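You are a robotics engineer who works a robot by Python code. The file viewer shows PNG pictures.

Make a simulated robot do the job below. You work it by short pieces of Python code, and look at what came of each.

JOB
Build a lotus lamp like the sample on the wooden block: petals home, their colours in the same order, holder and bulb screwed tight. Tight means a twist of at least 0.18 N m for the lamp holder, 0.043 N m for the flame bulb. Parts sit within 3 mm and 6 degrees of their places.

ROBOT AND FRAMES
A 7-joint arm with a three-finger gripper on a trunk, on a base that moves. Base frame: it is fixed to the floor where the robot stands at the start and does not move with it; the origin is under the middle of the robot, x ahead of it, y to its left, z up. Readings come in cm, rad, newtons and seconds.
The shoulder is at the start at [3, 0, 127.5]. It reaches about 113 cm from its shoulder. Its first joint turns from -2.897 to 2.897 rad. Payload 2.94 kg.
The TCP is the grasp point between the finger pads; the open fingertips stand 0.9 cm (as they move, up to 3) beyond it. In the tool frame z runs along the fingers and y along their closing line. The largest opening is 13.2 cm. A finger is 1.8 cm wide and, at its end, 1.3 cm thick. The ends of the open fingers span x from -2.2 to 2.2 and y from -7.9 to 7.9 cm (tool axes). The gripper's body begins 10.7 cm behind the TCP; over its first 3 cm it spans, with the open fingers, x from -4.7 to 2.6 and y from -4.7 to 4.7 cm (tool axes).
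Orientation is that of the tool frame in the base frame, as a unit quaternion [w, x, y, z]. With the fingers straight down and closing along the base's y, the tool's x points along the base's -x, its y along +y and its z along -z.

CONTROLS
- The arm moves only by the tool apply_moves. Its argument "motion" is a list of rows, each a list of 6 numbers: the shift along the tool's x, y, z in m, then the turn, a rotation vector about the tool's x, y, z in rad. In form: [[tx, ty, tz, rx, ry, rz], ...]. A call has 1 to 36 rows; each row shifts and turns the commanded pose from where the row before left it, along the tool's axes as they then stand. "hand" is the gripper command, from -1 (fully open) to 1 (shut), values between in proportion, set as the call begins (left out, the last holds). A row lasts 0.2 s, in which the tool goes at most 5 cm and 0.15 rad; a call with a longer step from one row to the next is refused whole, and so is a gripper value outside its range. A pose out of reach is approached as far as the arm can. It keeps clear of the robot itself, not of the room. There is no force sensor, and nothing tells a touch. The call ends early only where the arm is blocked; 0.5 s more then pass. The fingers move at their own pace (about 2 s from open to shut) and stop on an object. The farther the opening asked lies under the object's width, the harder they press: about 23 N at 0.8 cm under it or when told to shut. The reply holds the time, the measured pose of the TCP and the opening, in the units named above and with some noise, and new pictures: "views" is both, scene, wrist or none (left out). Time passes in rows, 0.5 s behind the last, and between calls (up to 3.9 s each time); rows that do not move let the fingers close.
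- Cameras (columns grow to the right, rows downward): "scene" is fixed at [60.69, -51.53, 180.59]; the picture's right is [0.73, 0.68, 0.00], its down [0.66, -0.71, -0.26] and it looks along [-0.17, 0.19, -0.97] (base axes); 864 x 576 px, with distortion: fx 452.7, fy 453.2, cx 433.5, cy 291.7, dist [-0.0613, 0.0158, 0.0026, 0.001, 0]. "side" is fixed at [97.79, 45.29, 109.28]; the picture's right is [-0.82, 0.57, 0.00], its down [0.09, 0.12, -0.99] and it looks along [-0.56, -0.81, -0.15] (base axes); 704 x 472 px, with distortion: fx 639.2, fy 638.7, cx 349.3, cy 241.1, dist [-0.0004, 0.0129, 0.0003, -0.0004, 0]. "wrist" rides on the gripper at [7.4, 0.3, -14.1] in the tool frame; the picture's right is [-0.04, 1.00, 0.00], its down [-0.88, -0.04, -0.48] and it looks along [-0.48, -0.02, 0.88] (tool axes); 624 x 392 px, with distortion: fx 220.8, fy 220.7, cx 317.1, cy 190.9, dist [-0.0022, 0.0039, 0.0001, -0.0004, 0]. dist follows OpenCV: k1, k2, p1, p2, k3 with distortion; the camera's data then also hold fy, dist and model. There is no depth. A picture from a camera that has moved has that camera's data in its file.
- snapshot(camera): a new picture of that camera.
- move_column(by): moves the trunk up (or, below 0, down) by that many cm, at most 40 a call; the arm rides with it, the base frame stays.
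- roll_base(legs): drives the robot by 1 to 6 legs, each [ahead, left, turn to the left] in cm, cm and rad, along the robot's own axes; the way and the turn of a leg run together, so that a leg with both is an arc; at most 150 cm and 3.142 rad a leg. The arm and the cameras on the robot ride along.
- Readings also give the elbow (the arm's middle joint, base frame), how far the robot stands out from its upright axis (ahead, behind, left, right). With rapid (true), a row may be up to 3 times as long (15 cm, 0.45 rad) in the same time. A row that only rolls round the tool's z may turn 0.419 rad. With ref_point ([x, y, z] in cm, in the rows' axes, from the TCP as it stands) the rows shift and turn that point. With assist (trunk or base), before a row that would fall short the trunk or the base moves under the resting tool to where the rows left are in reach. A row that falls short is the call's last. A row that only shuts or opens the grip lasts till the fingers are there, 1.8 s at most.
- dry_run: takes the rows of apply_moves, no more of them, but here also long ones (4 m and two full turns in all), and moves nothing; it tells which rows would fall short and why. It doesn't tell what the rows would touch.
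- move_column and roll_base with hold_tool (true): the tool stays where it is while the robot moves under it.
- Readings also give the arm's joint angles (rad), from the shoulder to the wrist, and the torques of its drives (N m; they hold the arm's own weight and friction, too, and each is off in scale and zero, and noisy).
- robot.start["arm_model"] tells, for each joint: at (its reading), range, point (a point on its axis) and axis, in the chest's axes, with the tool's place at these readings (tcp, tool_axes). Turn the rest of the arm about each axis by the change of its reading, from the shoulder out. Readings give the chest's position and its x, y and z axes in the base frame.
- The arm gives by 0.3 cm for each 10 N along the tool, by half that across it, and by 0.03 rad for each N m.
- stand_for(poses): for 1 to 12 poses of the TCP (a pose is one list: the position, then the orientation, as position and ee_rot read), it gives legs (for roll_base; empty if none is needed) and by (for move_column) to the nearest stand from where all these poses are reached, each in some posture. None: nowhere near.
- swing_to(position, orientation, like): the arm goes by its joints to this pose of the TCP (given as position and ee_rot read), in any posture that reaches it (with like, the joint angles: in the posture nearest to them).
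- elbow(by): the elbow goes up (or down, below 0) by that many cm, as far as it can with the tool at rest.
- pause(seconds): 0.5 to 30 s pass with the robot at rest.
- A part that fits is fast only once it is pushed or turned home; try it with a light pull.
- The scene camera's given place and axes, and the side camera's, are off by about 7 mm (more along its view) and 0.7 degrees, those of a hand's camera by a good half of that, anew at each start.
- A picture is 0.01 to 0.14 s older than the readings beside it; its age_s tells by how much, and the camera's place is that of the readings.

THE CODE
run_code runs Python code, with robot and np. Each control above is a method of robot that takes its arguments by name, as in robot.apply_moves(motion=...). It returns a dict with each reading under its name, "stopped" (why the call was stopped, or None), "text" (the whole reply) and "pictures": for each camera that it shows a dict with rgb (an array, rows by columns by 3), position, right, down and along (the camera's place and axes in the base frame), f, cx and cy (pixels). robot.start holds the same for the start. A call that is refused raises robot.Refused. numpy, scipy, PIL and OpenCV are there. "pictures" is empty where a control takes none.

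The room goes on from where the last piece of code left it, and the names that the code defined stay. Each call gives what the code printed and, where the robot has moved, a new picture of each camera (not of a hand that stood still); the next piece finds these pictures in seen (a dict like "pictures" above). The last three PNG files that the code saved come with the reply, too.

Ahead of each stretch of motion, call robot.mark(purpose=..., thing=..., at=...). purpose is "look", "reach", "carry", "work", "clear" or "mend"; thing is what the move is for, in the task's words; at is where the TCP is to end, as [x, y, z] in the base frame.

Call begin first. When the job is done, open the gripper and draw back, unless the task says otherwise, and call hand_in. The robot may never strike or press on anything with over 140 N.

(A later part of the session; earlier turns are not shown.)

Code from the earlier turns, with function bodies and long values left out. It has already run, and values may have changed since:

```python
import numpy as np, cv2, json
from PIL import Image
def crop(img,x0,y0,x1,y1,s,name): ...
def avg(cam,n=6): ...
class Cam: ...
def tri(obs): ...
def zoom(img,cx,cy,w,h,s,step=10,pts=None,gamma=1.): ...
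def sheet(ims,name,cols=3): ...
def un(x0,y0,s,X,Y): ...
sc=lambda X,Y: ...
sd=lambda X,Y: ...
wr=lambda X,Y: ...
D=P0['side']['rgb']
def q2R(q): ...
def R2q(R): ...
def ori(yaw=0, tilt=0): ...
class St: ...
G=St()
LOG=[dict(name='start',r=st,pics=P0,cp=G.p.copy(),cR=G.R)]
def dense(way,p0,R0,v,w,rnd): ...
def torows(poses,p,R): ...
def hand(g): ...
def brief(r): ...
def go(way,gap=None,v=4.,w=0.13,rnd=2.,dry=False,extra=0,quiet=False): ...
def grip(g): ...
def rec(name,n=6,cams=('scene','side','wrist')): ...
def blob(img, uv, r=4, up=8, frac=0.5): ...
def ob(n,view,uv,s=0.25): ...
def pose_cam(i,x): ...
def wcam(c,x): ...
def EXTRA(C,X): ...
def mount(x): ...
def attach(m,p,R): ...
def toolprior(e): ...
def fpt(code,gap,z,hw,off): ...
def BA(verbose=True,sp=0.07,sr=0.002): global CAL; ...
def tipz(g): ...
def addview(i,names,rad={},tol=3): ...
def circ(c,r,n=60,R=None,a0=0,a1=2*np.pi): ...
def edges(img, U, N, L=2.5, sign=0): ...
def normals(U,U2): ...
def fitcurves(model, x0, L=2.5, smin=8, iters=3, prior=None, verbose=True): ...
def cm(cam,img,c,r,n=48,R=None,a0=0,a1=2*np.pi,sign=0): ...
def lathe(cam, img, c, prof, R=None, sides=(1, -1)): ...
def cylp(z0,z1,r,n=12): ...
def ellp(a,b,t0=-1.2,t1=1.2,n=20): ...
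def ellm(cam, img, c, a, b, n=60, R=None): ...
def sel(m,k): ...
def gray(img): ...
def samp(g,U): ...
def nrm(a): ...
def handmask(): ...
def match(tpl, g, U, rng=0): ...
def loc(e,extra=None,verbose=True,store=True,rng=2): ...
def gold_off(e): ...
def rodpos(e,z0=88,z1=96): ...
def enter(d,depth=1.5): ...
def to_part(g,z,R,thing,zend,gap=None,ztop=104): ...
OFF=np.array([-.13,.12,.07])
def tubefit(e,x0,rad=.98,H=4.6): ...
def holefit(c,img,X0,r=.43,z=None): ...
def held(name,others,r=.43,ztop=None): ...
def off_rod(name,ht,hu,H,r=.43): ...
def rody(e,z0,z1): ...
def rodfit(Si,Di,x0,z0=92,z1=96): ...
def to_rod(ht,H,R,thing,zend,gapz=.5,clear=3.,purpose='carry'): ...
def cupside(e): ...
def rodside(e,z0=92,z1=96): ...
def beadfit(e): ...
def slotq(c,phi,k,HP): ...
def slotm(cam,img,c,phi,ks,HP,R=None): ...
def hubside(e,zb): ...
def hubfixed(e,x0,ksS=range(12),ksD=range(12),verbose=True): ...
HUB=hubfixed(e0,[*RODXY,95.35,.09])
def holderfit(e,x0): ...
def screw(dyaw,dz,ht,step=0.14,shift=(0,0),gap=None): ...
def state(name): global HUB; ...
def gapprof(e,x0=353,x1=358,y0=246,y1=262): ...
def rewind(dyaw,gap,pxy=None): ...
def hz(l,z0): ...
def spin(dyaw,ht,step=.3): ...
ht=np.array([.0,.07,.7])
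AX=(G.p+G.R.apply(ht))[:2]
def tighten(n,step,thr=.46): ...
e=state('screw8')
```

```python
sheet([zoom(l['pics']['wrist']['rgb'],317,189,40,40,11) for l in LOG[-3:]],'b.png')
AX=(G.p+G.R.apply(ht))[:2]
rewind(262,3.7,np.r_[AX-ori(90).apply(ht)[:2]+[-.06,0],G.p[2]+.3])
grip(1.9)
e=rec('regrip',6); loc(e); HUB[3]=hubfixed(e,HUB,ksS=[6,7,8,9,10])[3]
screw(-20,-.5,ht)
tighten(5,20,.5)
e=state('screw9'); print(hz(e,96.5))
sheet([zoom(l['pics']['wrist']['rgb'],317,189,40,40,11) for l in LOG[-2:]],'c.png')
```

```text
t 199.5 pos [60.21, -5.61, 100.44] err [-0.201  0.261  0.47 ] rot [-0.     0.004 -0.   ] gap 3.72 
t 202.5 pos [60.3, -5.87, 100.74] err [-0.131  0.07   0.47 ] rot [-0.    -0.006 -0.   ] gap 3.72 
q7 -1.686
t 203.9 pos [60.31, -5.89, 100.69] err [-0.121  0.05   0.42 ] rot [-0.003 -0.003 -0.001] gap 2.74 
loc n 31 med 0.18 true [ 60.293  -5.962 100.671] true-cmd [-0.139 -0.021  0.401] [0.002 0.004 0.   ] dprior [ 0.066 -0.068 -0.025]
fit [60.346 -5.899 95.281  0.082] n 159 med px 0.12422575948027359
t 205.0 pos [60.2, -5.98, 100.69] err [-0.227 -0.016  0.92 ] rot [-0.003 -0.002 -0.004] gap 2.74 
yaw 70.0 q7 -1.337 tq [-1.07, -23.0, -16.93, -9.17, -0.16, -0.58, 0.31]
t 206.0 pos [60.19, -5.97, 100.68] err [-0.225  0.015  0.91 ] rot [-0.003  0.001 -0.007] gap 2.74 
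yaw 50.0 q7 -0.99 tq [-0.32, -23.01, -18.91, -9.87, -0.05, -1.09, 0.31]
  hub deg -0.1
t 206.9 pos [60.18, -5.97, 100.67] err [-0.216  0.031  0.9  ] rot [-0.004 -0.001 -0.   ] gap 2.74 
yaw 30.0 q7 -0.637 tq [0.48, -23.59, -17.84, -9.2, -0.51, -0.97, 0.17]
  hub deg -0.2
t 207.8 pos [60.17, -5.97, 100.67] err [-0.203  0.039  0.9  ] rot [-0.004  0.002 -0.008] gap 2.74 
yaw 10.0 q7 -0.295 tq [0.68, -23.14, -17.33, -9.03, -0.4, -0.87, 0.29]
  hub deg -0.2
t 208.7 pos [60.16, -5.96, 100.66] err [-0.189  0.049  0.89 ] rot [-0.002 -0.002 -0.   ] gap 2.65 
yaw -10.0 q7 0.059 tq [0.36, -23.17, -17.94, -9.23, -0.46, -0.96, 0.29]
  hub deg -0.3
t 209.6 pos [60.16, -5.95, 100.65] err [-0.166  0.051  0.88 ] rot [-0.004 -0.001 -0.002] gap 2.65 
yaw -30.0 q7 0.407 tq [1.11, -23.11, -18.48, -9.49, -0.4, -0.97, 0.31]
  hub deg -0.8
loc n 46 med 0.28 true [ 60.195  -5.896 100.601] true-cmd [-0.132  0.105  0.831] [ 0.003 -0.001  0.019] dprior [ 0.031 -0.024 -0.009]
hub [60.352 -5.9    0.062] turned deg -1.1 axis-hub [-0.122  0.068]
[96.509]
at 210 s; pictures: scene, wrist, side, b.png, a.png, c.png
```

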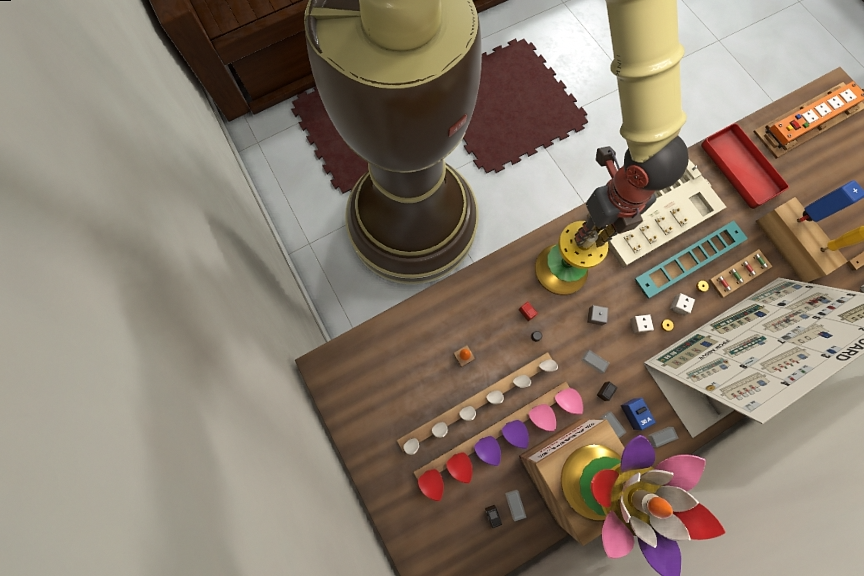

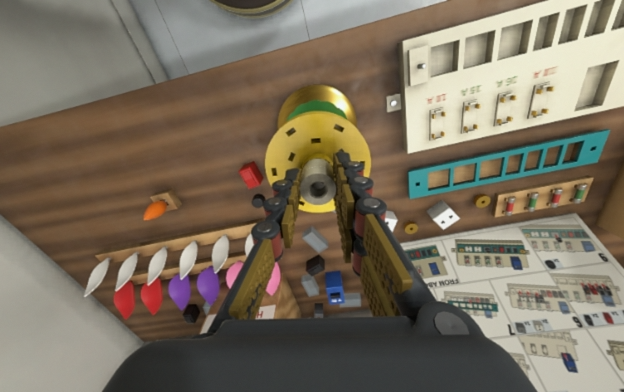

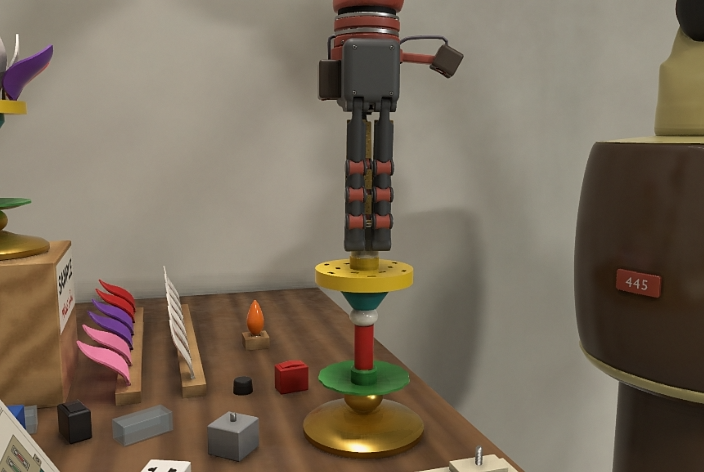

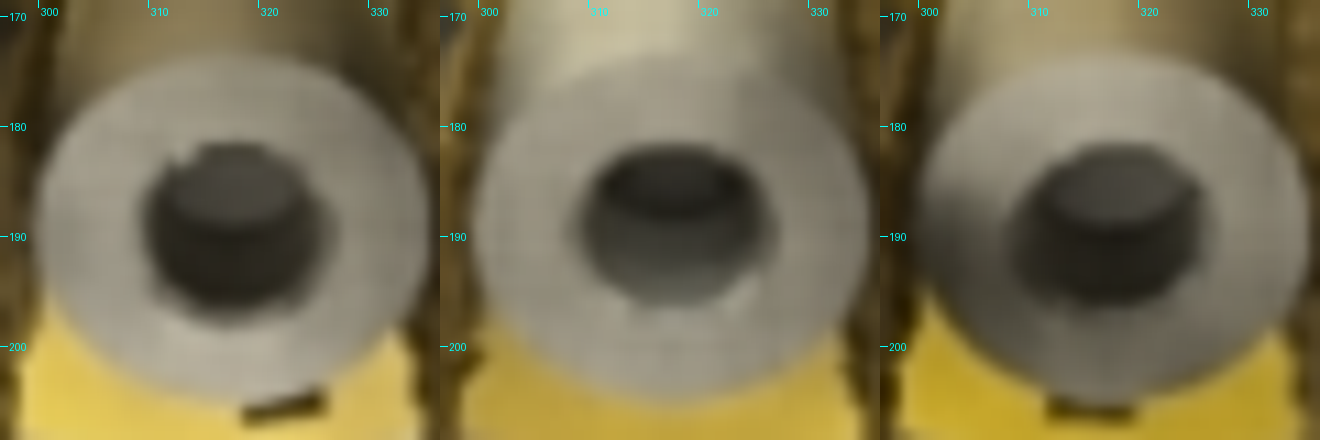

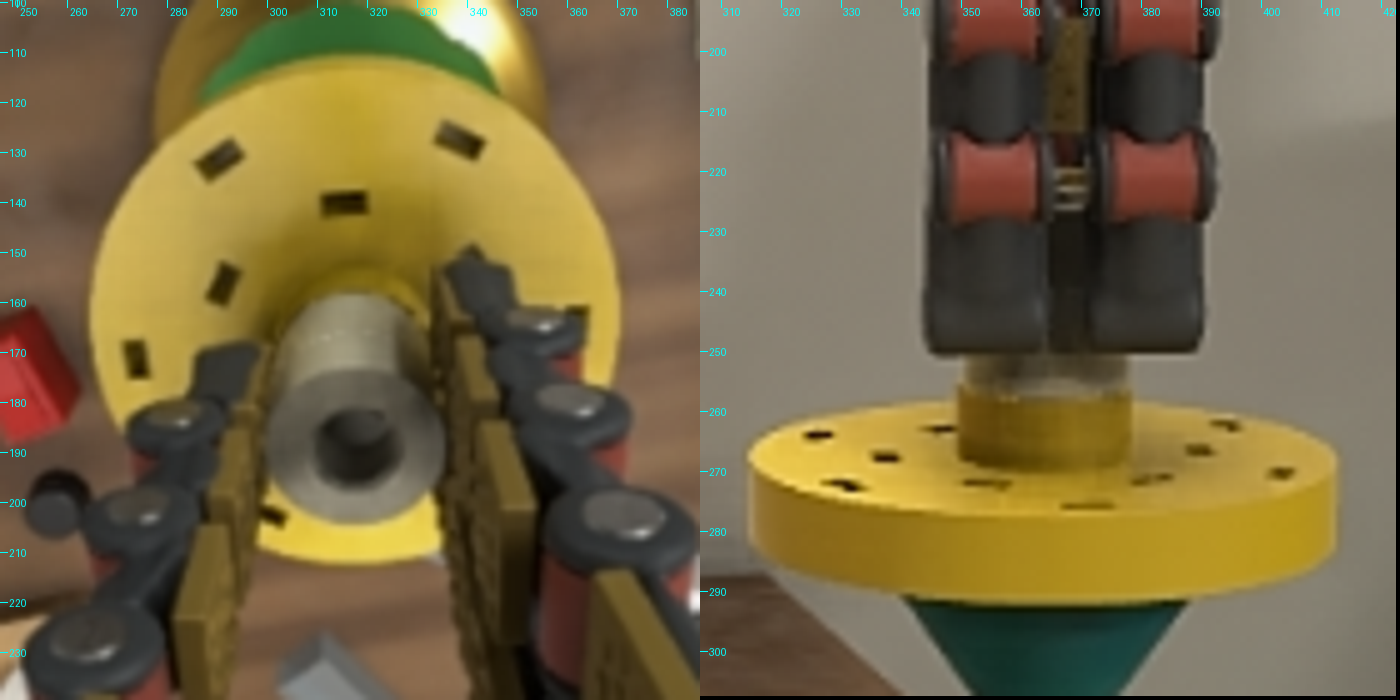

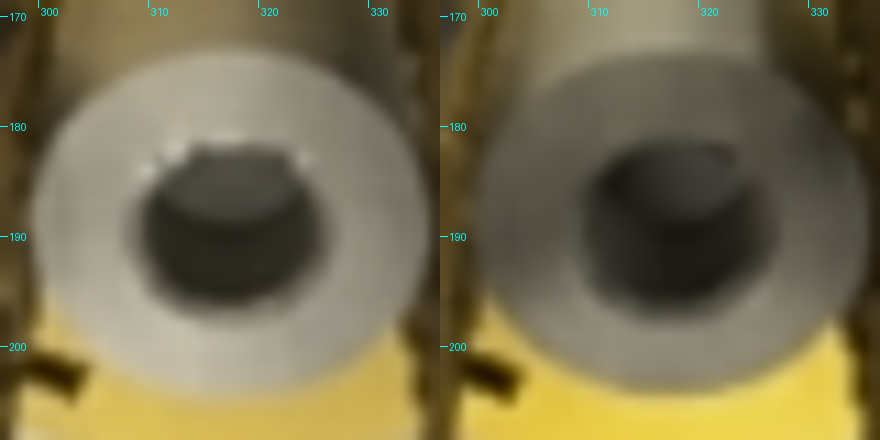

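```python
HUB[3]=hubfixed(e,HUB,ksS=[6,7,8,9,10])[3]
tighten(8,17,.47)
e=state('screw10'); print(hz(e,96.5))
```

```text
fit [60.361 -5.901 95.275  0.068] n 159 med px 0.12482806320750911
t 210.4 pos [60.17, -5.94, 100.65] err [-0.14   0.048  0.88 ] rot [-0.002  0.001 -0.006] gap 2.65 
yaw -47.0 q7 0.703 tq [0.24, -24.19, -19.25, -9.2, -0.39, -0.66, 0.54]
torque up
loc n 28 med 0.24 true [ 60.213  -5.859 100.6  ] true-cmd [-0.097  0.129  0.83 ] [ 0.002 -0.     0.011] dprior [ 0.061  0.026 -0.043]
hub [60.349 -5.894  0.057] turned deg -0.6 axis-hub [-0.085  0.084]
[96.428]
at 210 s; pictures: scene, wrist, side, a.png
```

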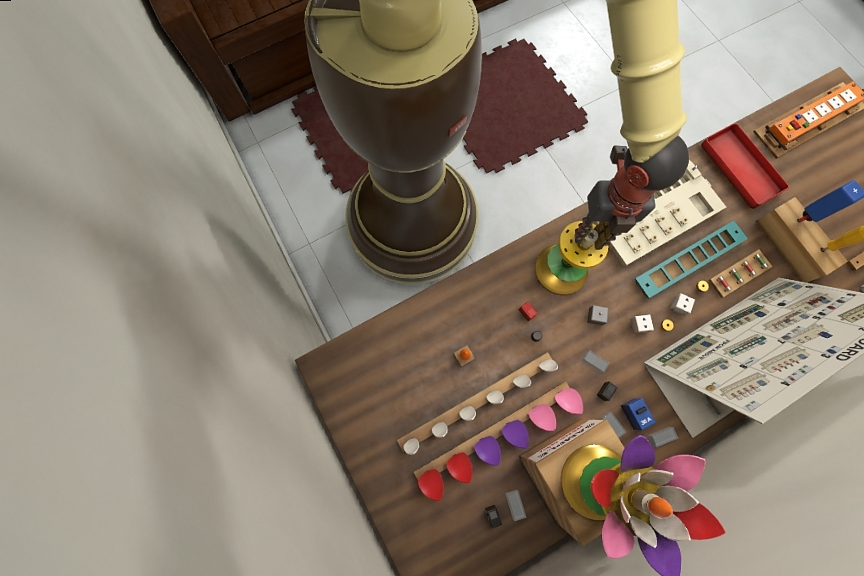

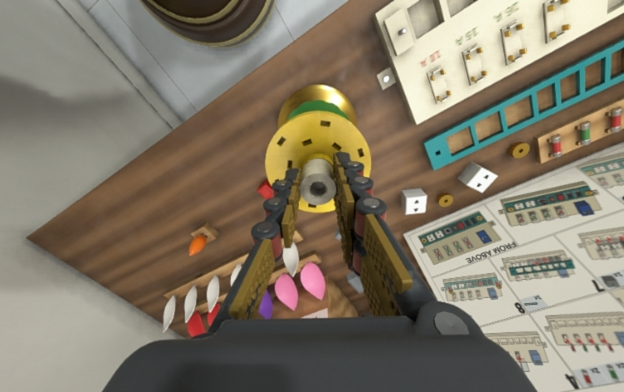

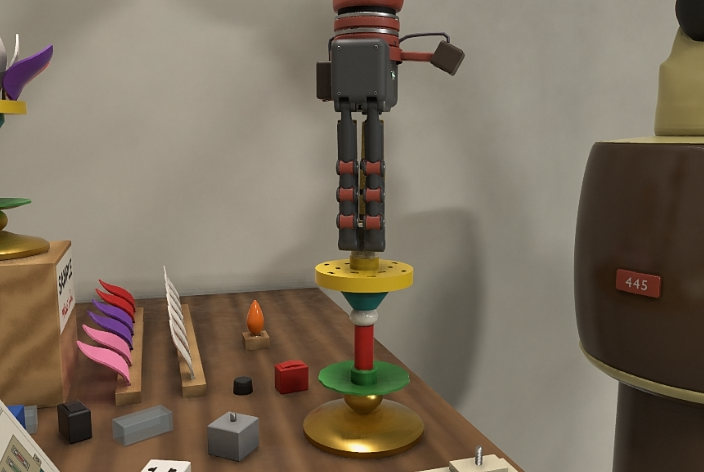

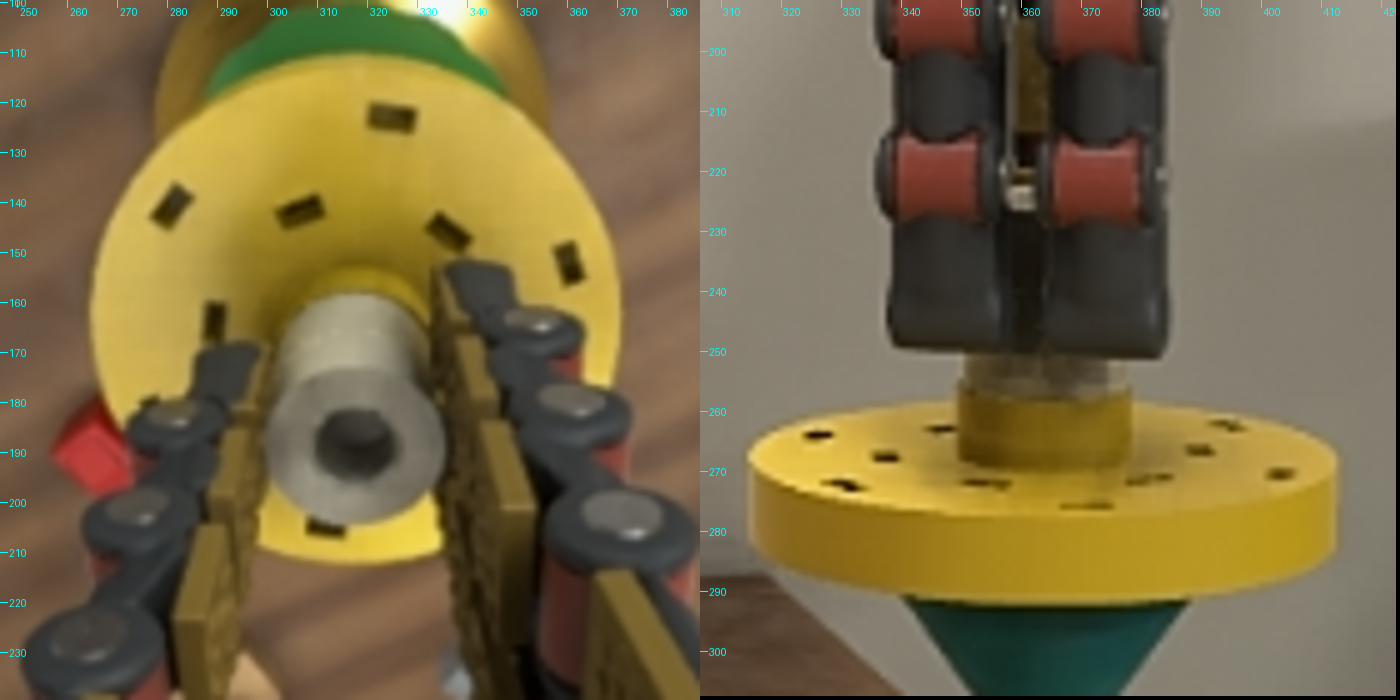

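```python
print([robot.pause(seconds=.5)['joint torques'][6] for _ in range(2)])
HUB[3]=hubfixed(e,HUB,ksS=[6,7,8,9,10])[3]
spin(-9,ht,.08)
print([robot.pause(seconds=.5)['joint torques'][6] for _ in range(2)])
e=state('screw11')
```

```text
[0.59, 0.53]
fit [60.358 -5.908 95.271  0.061] n 158 med px 0.12233239950097807
t 212.1 pos [60.17, -5.94, 100.64] err [-0.133  0.04   0.87 ] rot [-0.002  0.001 -0.013] gap 2.65 
yaw -56.0 q7 0.857 tq [-0.08, -24.6, -17.95, -9.07, -0.11, -0.48, 0.56]
[0.61, 0.52]
loc n 17 med 0.36 true [ 60.193  -5.883 100.603] true-cmd [-0.11   0.097  0.833] [ 0.002 -0.003  0.005] dprior [ 0.006  0.024 -0.05 ]
hub [60.333 -5.924  0.054] turned deg -0.4 axis-hub [-0.08   0.082]
at 213 s; pictures: scene, wrist, side, a.png
```

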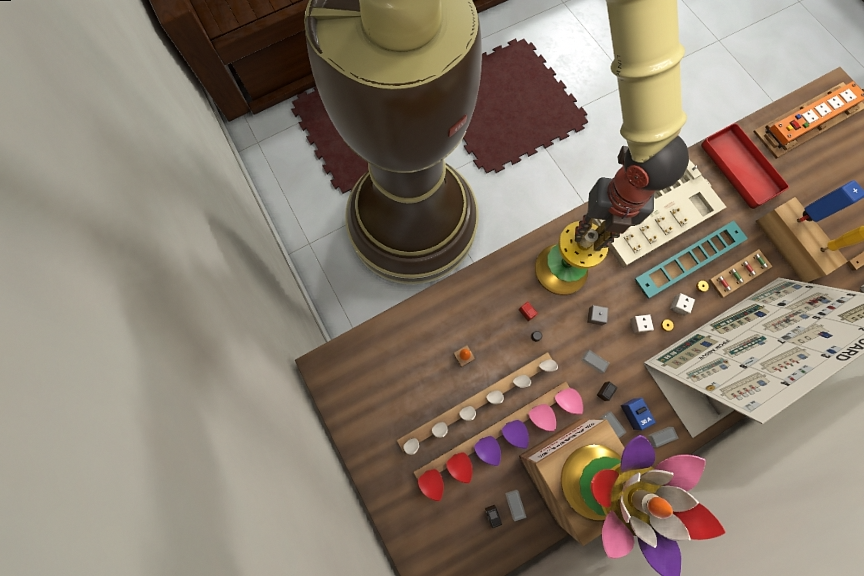

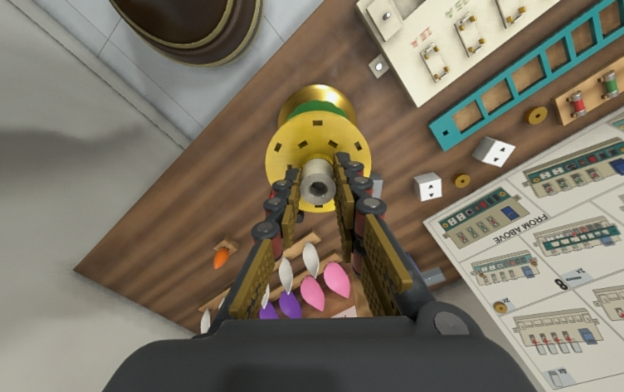

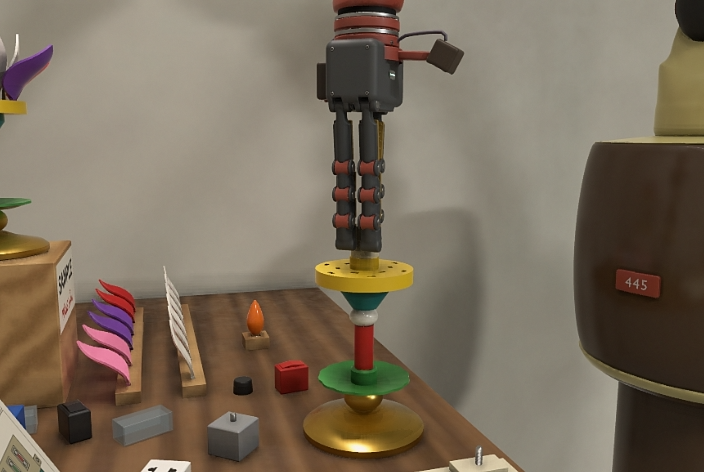

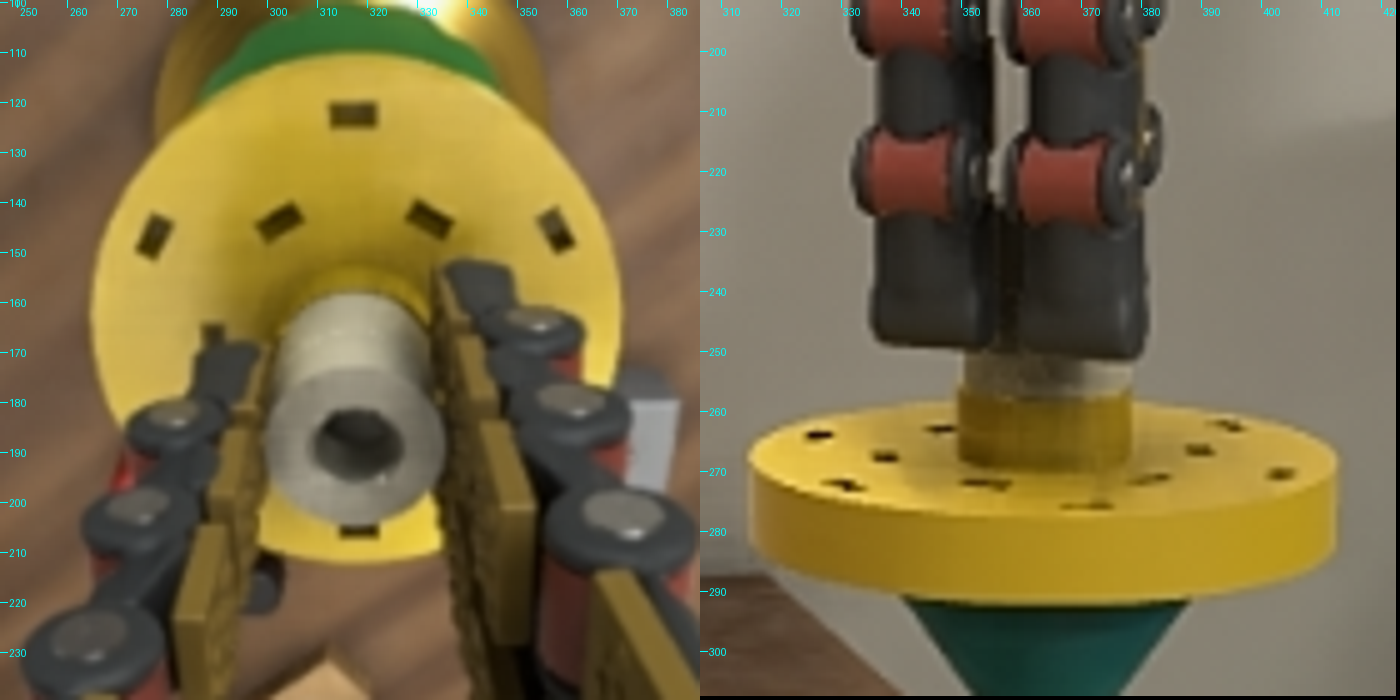

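```python
spin(-16,ht,.1)
print([robot.pause(seconds=.5)['joint torques'][6] for _ in range(2)])
e=state('screw12')
```

```text
t 214.0 pos [60.19, -5.86, 100.83] err [-0.105  0.102  1.06 ] rot [-0.003  0.002 -0.007] gap 2.65 
yaw -72.0 q7 1.141 tq [-0.11, -24.26, -18.36, -9.17, -0.17, -0.33, 0.48]
[0.62, 0.5]
loc n 5 med 0.33 true [ 60.224  -5.904 100.701] true-cmd [-0.071  0.058  0.931] [ 0.002 -0.003  0.006] dprior [-0.004 -0.023 -0.009]
hub [60.356 -5.972  0.047] turned deg -0.4 axis-hub [-0.063  0.092]
at 215 s; pictures: scene, wrist, side, a.png
```

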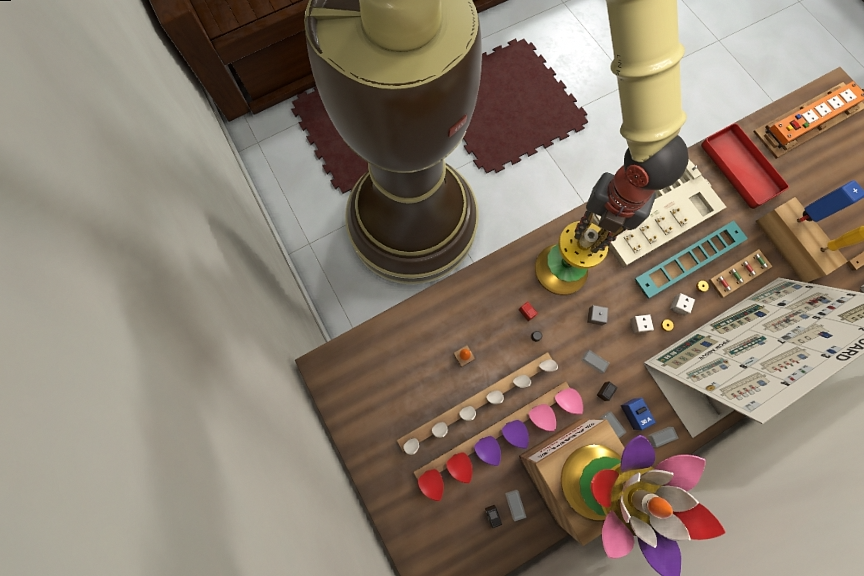

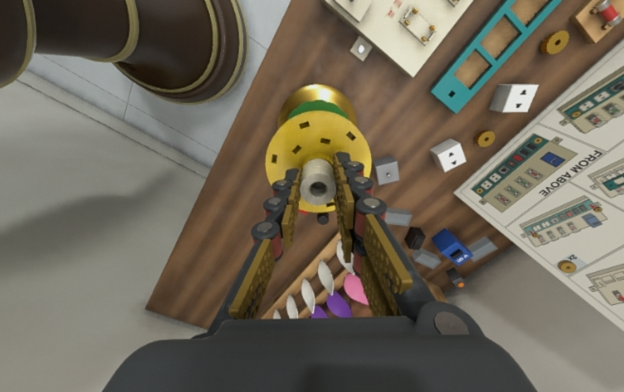

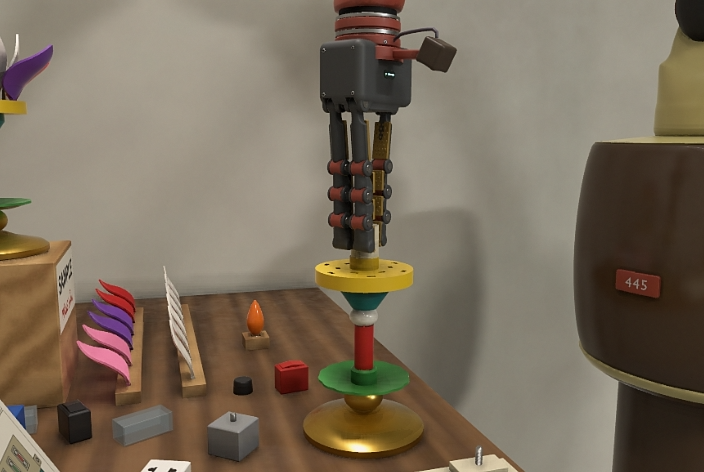

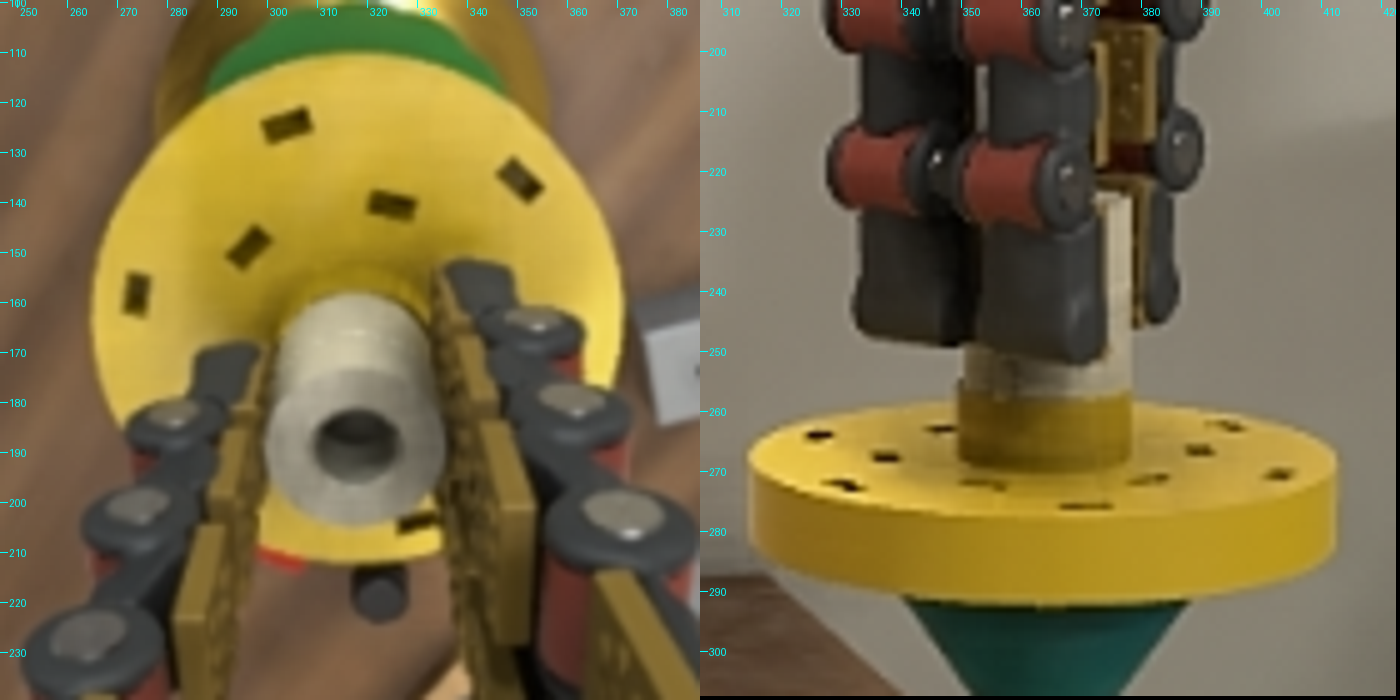

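```python
ls=[l for l in LOG if l['name'] in('regrip','screw9','screw10','screw11','screw12')]
def stretch(img,cx,cy,w,h,s):
    a=img[int(cy-h/2):int(cy+h/2),int(cx-w/2):int(cx+w/2)].astype(float).mean(2); lo,hi=np.percentile(a,[1,99.5]); a=np.clip((a-lo)/(hi-lo),0,1)**.8*255
    return Image.fromarray(a.astype(np.uint8)).resize((w*s,h*s),Image.BICUBIC).convert('RGB')
sheet([stretch(l['pics']['wrist']['rgb'],317,181,40,52,9) for l in ls],'a.png',3)
sheet([zoom(l['pics']['side']['rgb'],364,405,130,100,5) for l in (ls[0],ls[1],ls[2],ls[4])],'b.png',2)
sheet([zoom(l['pics']['scene']['rgb'],568,262,70,70,8) for l in (ls[0],ls[4])],'c.png',2)
```

```text
at 215 s; pictures: a.png, b.png, c.png
```

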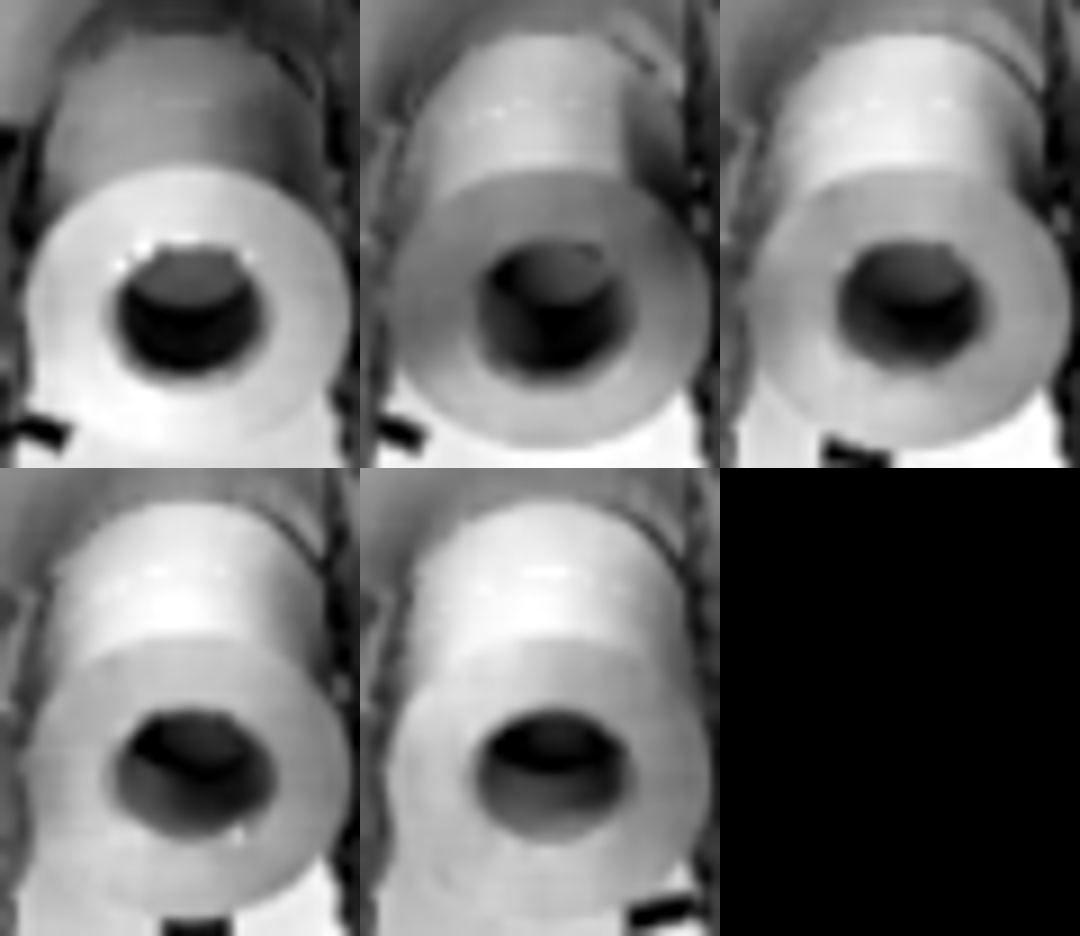

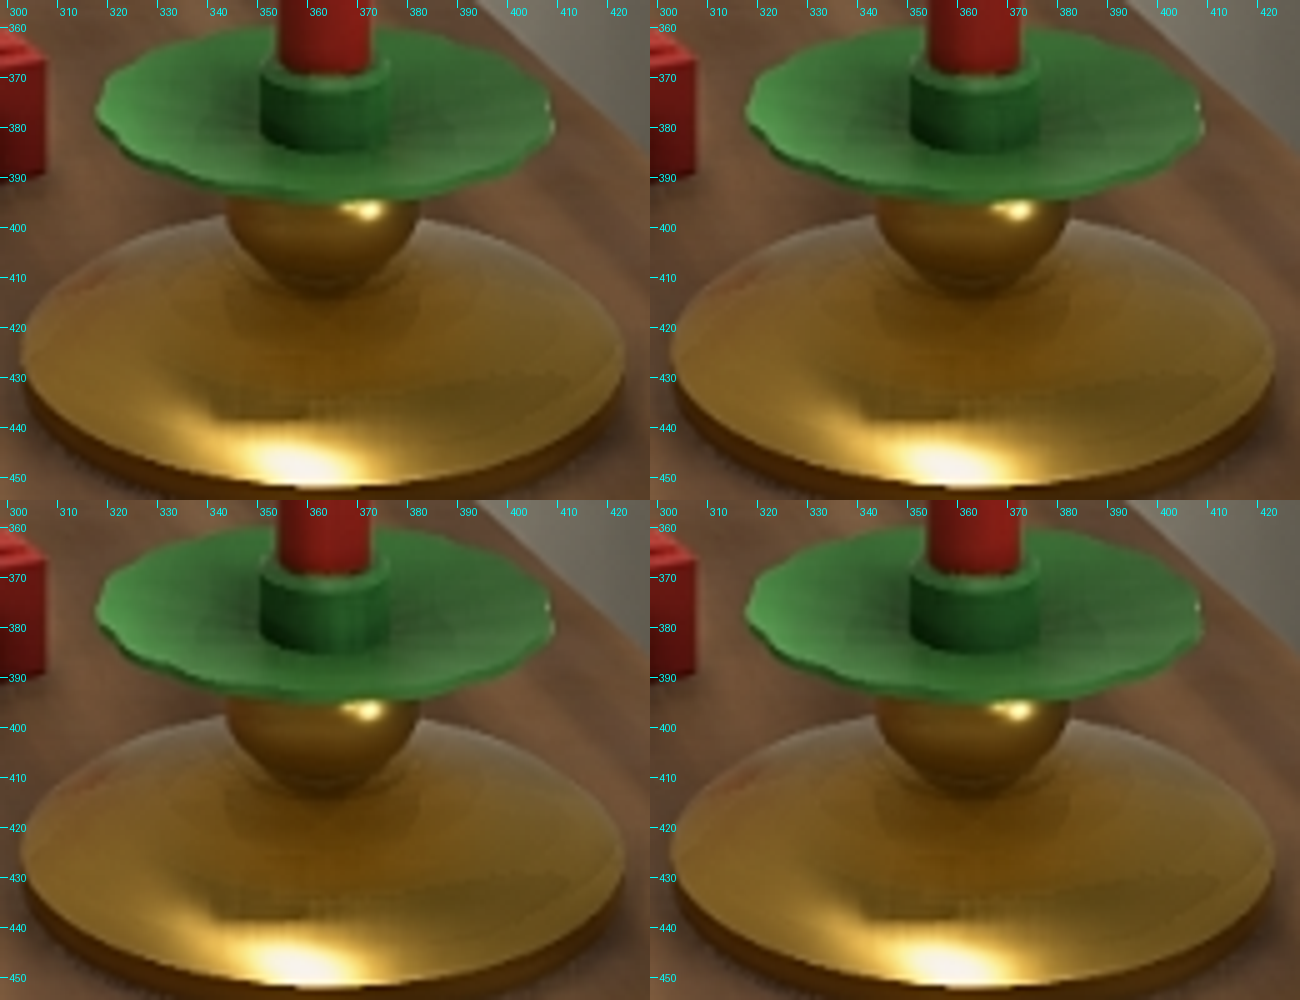

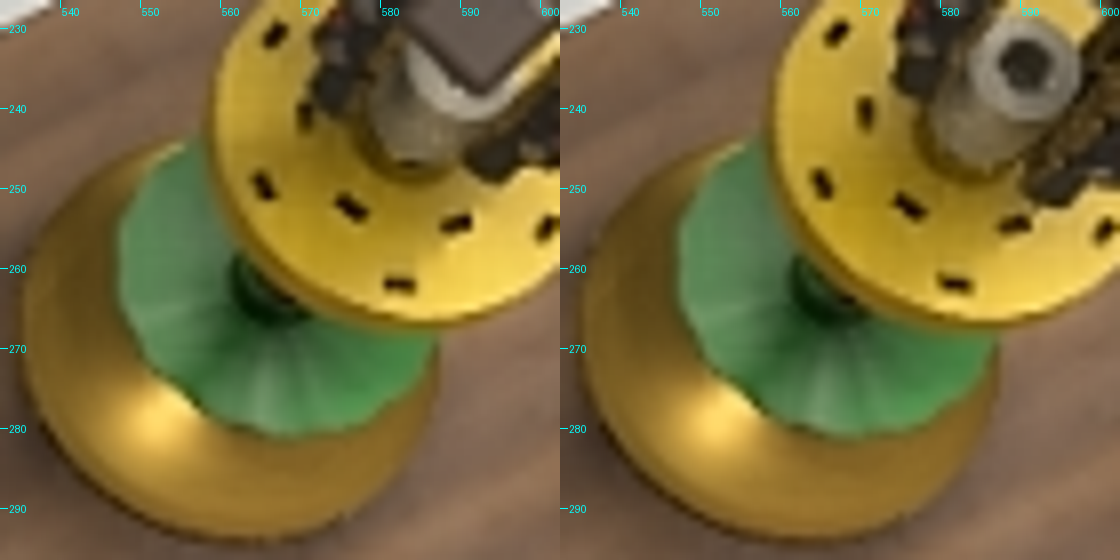

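```python
spin(-5,ht,.0125)
print([robot.pause(seconds=.5)['joint torques'][6] for _ in range(2)])
e=state('screw13')
```

```text
t 216.5 pos [60.18, -5.85, 100.78] err [-0.113  0.106  1.01 ] rot [-0.001 -0.002 -0.01 ] gap 2.7 
yaw -77.0 q7 1.23 tq [-0.35, -24.02, -18.35, -9.04, -0.15, -0.09, 0.56]
[0.61, 0.55]
loc n 5 med 0.38 true [ 60.169  -5.872 100.653] true-cmd [-0.124  0.084  0.883] [-0.002 -0.003  0.008] dprior [-0.002 -0.021 -0.019]
hub [60.315 -5.966  0.047] turned deg -0.0 axis-hub [-0.075  0.109]
at 218 s; pictures: scene, wrist, side, a.png
```

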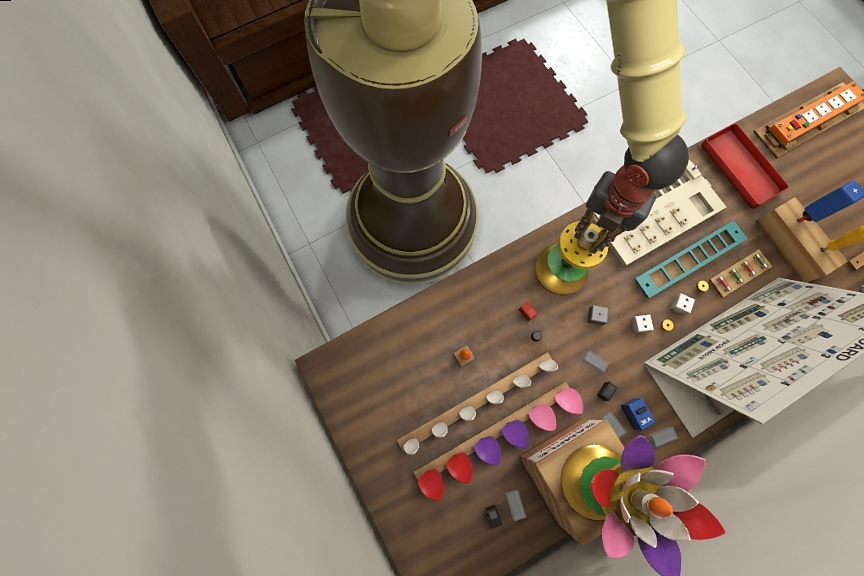

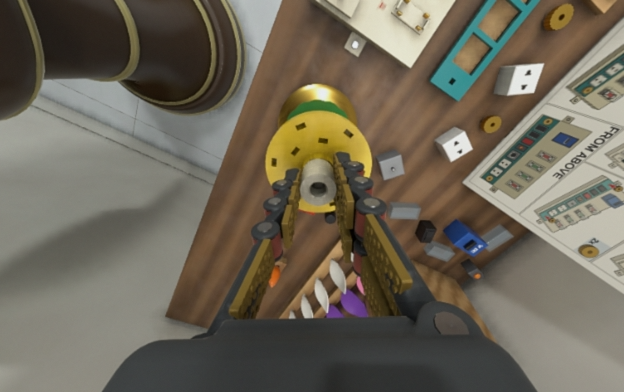

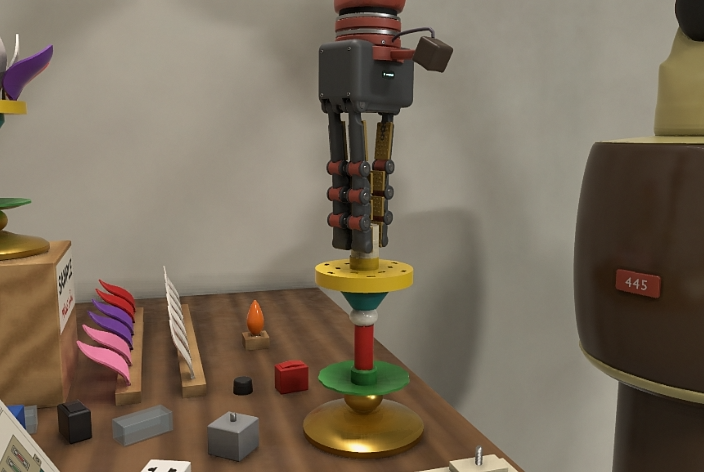

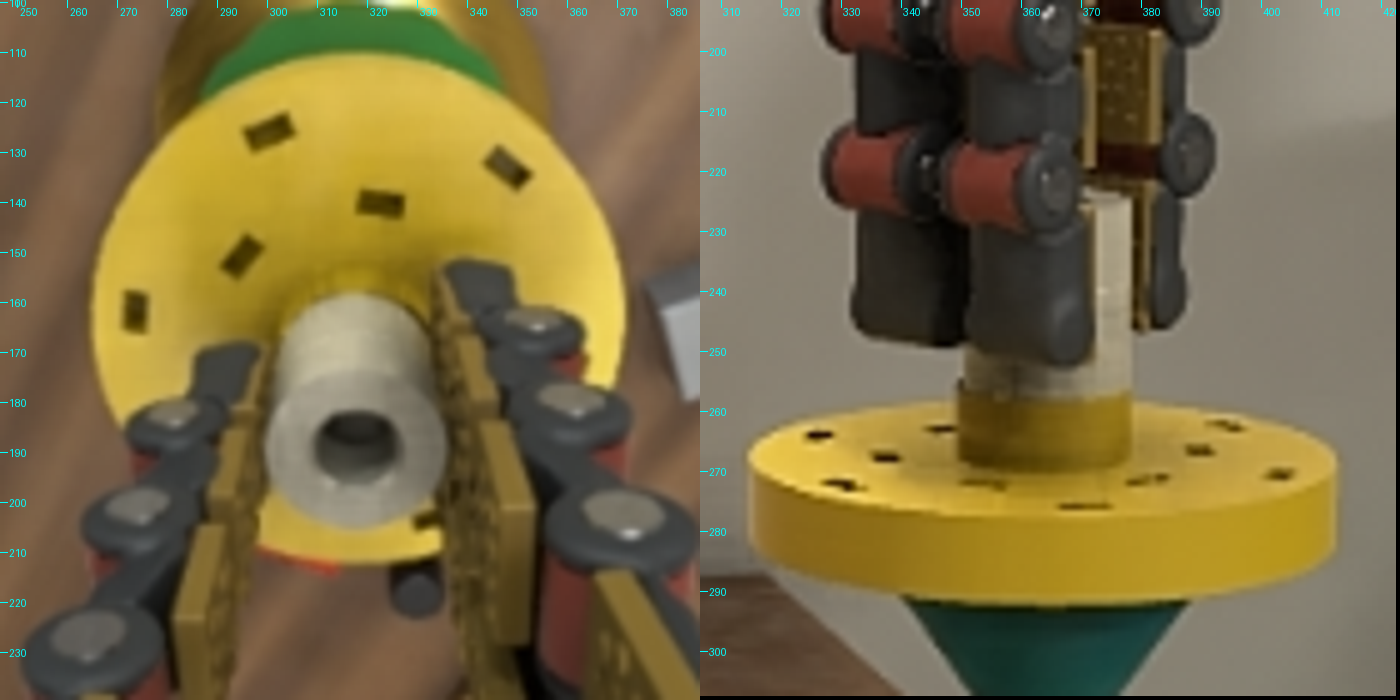

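```python
def inhand(l):
    M=CAL['C']['M']; Wi=l['pics']['wrist']['rgb']
    return fitcurves(lambda x:[cm(M,Wi,[x[0],x[1],.85],x[2],60)],[-.05,.08,1.39],smin=2,verbose=False)
for l in LOG[-6:]: print(l['name'],inhand(l),l['r']['finger_gap'])
screw(-14,.3,ht,.06)
spin(-6,ht,.02)
print([robot.pause(seconds=.5)['joint torques'][6] for _ in range(2)])
e=state('screw14'); print(inhand(e))
```

```text
regrip [-0.078  0.049  1.394] 2.74
screw9 [-0.06   0.059  1.381] 2.65
screw10 [-0.055  0.054  1.388] 2.65
screw11 [-0.053  0.052  1.391] 2.65
screw12 [-0.081  0.058  1.395] 2.65
screw13 [-0.11   0.067  1.399] 2.7
t 218.9 pos [60.14, -5.82, 100.6] err [-0.151  0.119  0.53 ] rot [-0.003  0.    -0.009] gap 2.67 
yaw -91.0 q7 1.471 tq [1.22, -27.5, -20.27, -8.68, -0.41, 1.1, 0.5]
t 220.2 pos [60.23, -5.96, 100.5] err [-0.062 -0.028  0.43 ] rot [ 0.     0.    -0.019] gap 2.71 
yaw -97.0 q7 1.564 tq [-0.83, -26.24, -19.03, -7.89, -0.03, 0.96, 0.54]
[0.56, 0.47]
loc n 10 med 0.53 true [ 60.233  -5.945 100.462] true-cmd [-0.059 -0.013  0.392] [ 0.002 -0.002  0.01 ] dprior [0.02  0.015 0.013]
hub [60.325 -6.041  0.03 ] turned deg -1.0 axis-hub [-0.021  0.09 ]
[-0.15   0.045  1.411]
at 221 s; pictures: scene, wrist, side, a.png
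```

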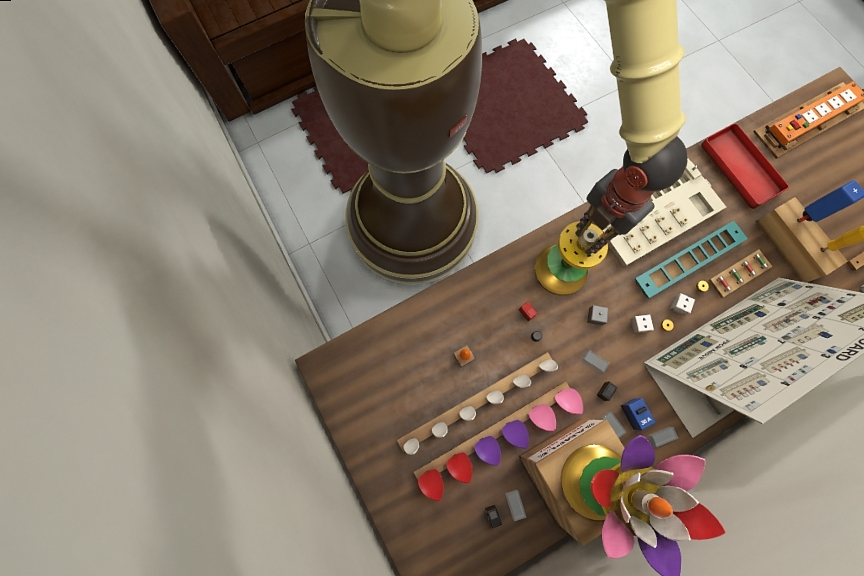

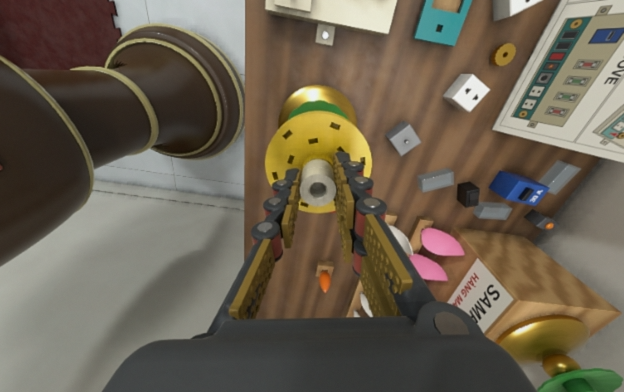

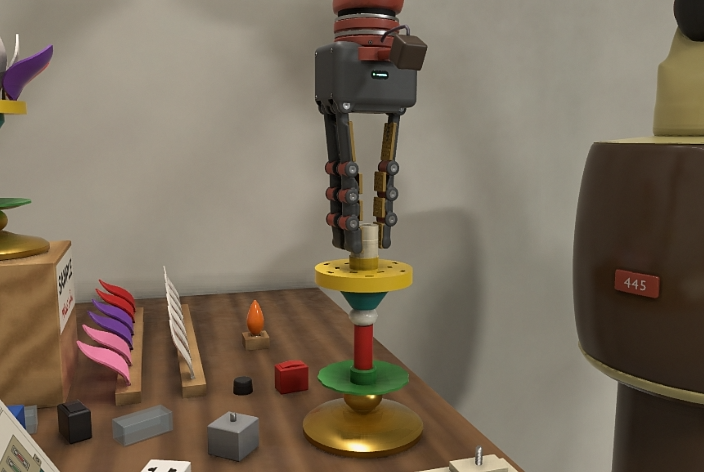

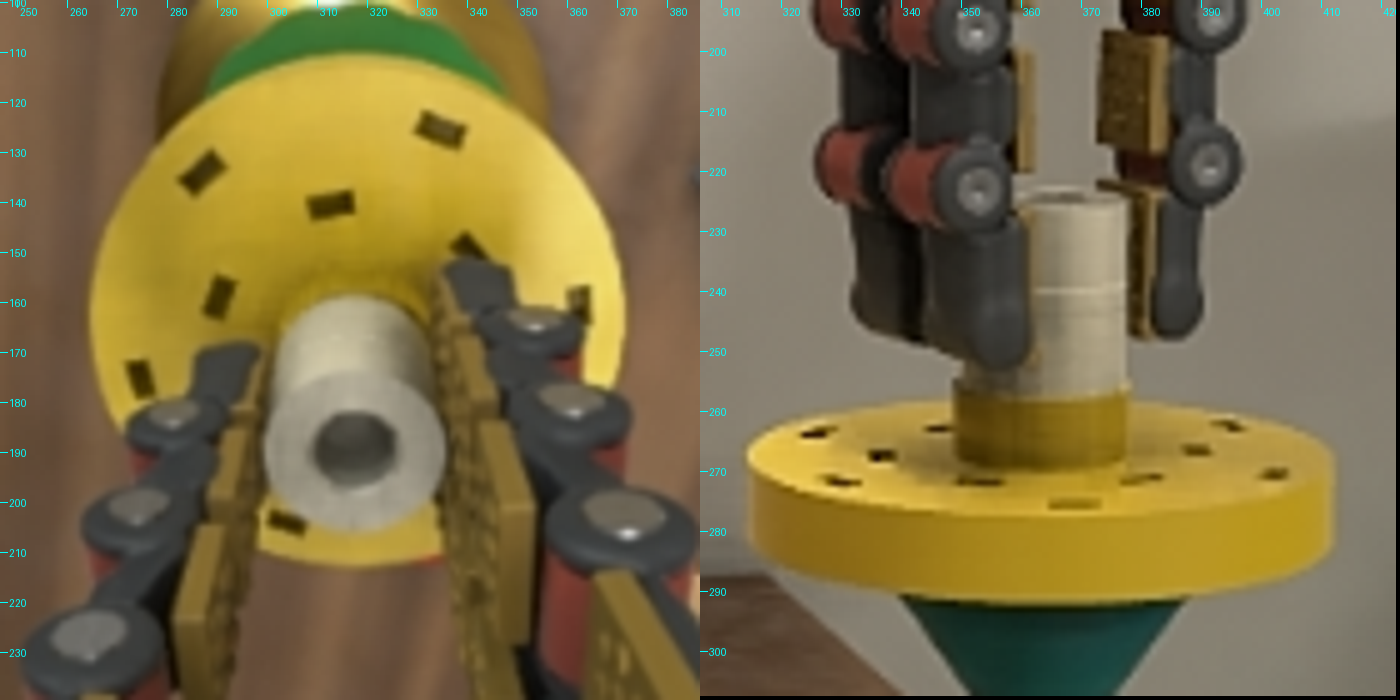

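```python
C=CAL['C']; g=CAL['X']['bulbtip'].copy()
# bulb profile from the fixed side view and earlier hand views
def bprof(x,z):
    from scipy.interpolate import CubicSpline
    cs=CubicSpline([79.7,80.5,81.5,82.5,83.5,84.4],x); return np.c_[z,cs(z),cs(z,1)]
zz=np.linspace(79.9,84.3,24)
vs=[(C['D'],D)]+[(C[v],LOG[v]['pics']['wrist']['rgb']) for v in C if not isinstance(v,str) and LOG[v]['name'] in('look1','gold_pre','gold_grip','green_pre','green_grip','white_pre')]
xb=fitcurves(lambda x:[lathe(c,im,np.array([x[0],x[1],0]),bprof(x[2:],zz)) for c,im in vs],[g[0],g[1],.7,1.1,1.22,1.1,.75,.3],smin=6)
robot.mark(purpose='clear',thing='lamp holder',at=[G.p[0],G.p[1],105])
grip(4.0)
p=G.p.copy(); g=np.r_[xb[:2],0]
robot.mark(purpose='reach',thing='flame bulb',at=[g[0],g[1],83.4])
r=go([([p[0],p[1],105],ori(-90)),([p[0]-1,p[1]-11,105],ori(-40)),(np.r_[g[:2],94]-OFF,ori(60)),(np.r_[g[:2],89]-OFF,None,3)]); G.yaw=60
print(r['joint torques'])
e=rec('bulb_pre',8); e['T']=toolprior(e); e['cam']=attach(C['M'],*e['T'])
x=fitcurves(lambda x:[lathe(e['cam'],e['pics']['wrist']['rgb'],np.array([x[0],x[1],0]),bprof(xb[2:],np.linspace(81.,83.6,14)))],xb[:2],smin=4,L=3); print(e['T'][0])
sheet([zoom(e['pics']['wrist']['rgb'],317,165,70,70,10),zoom(e['pics']['side']['rgb'],254,310,70,70,10)],'a.png')
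```

```text
fit [ 57.218 -37.436   0.662   1.024   1.23    1.08    0.778   0.33 ] n 334 med px 0.21147715652532875
t 222.1 pos [60.16, -5.86, 100.47] err [-0.132  0.072  0.4  ] rot [ 0.001  0.001 -0.001] gap 4.05 
t 228.5 pos [57.32, -37.4, 89.35] err [-0.028  0.156  0.42 ] rot [-0.005  0.004 -0.   ] gap 4.05 
[0.1, -34.24, -17.99, -11.49, -0.14, 0.39, 0.2]
fit [ 57.262 -37.398] n 28 med px 0.13478767412910717
[ 57.346 -37.377  89.295]
at 229 s; pictures: scene, wrist, side, a.png
```

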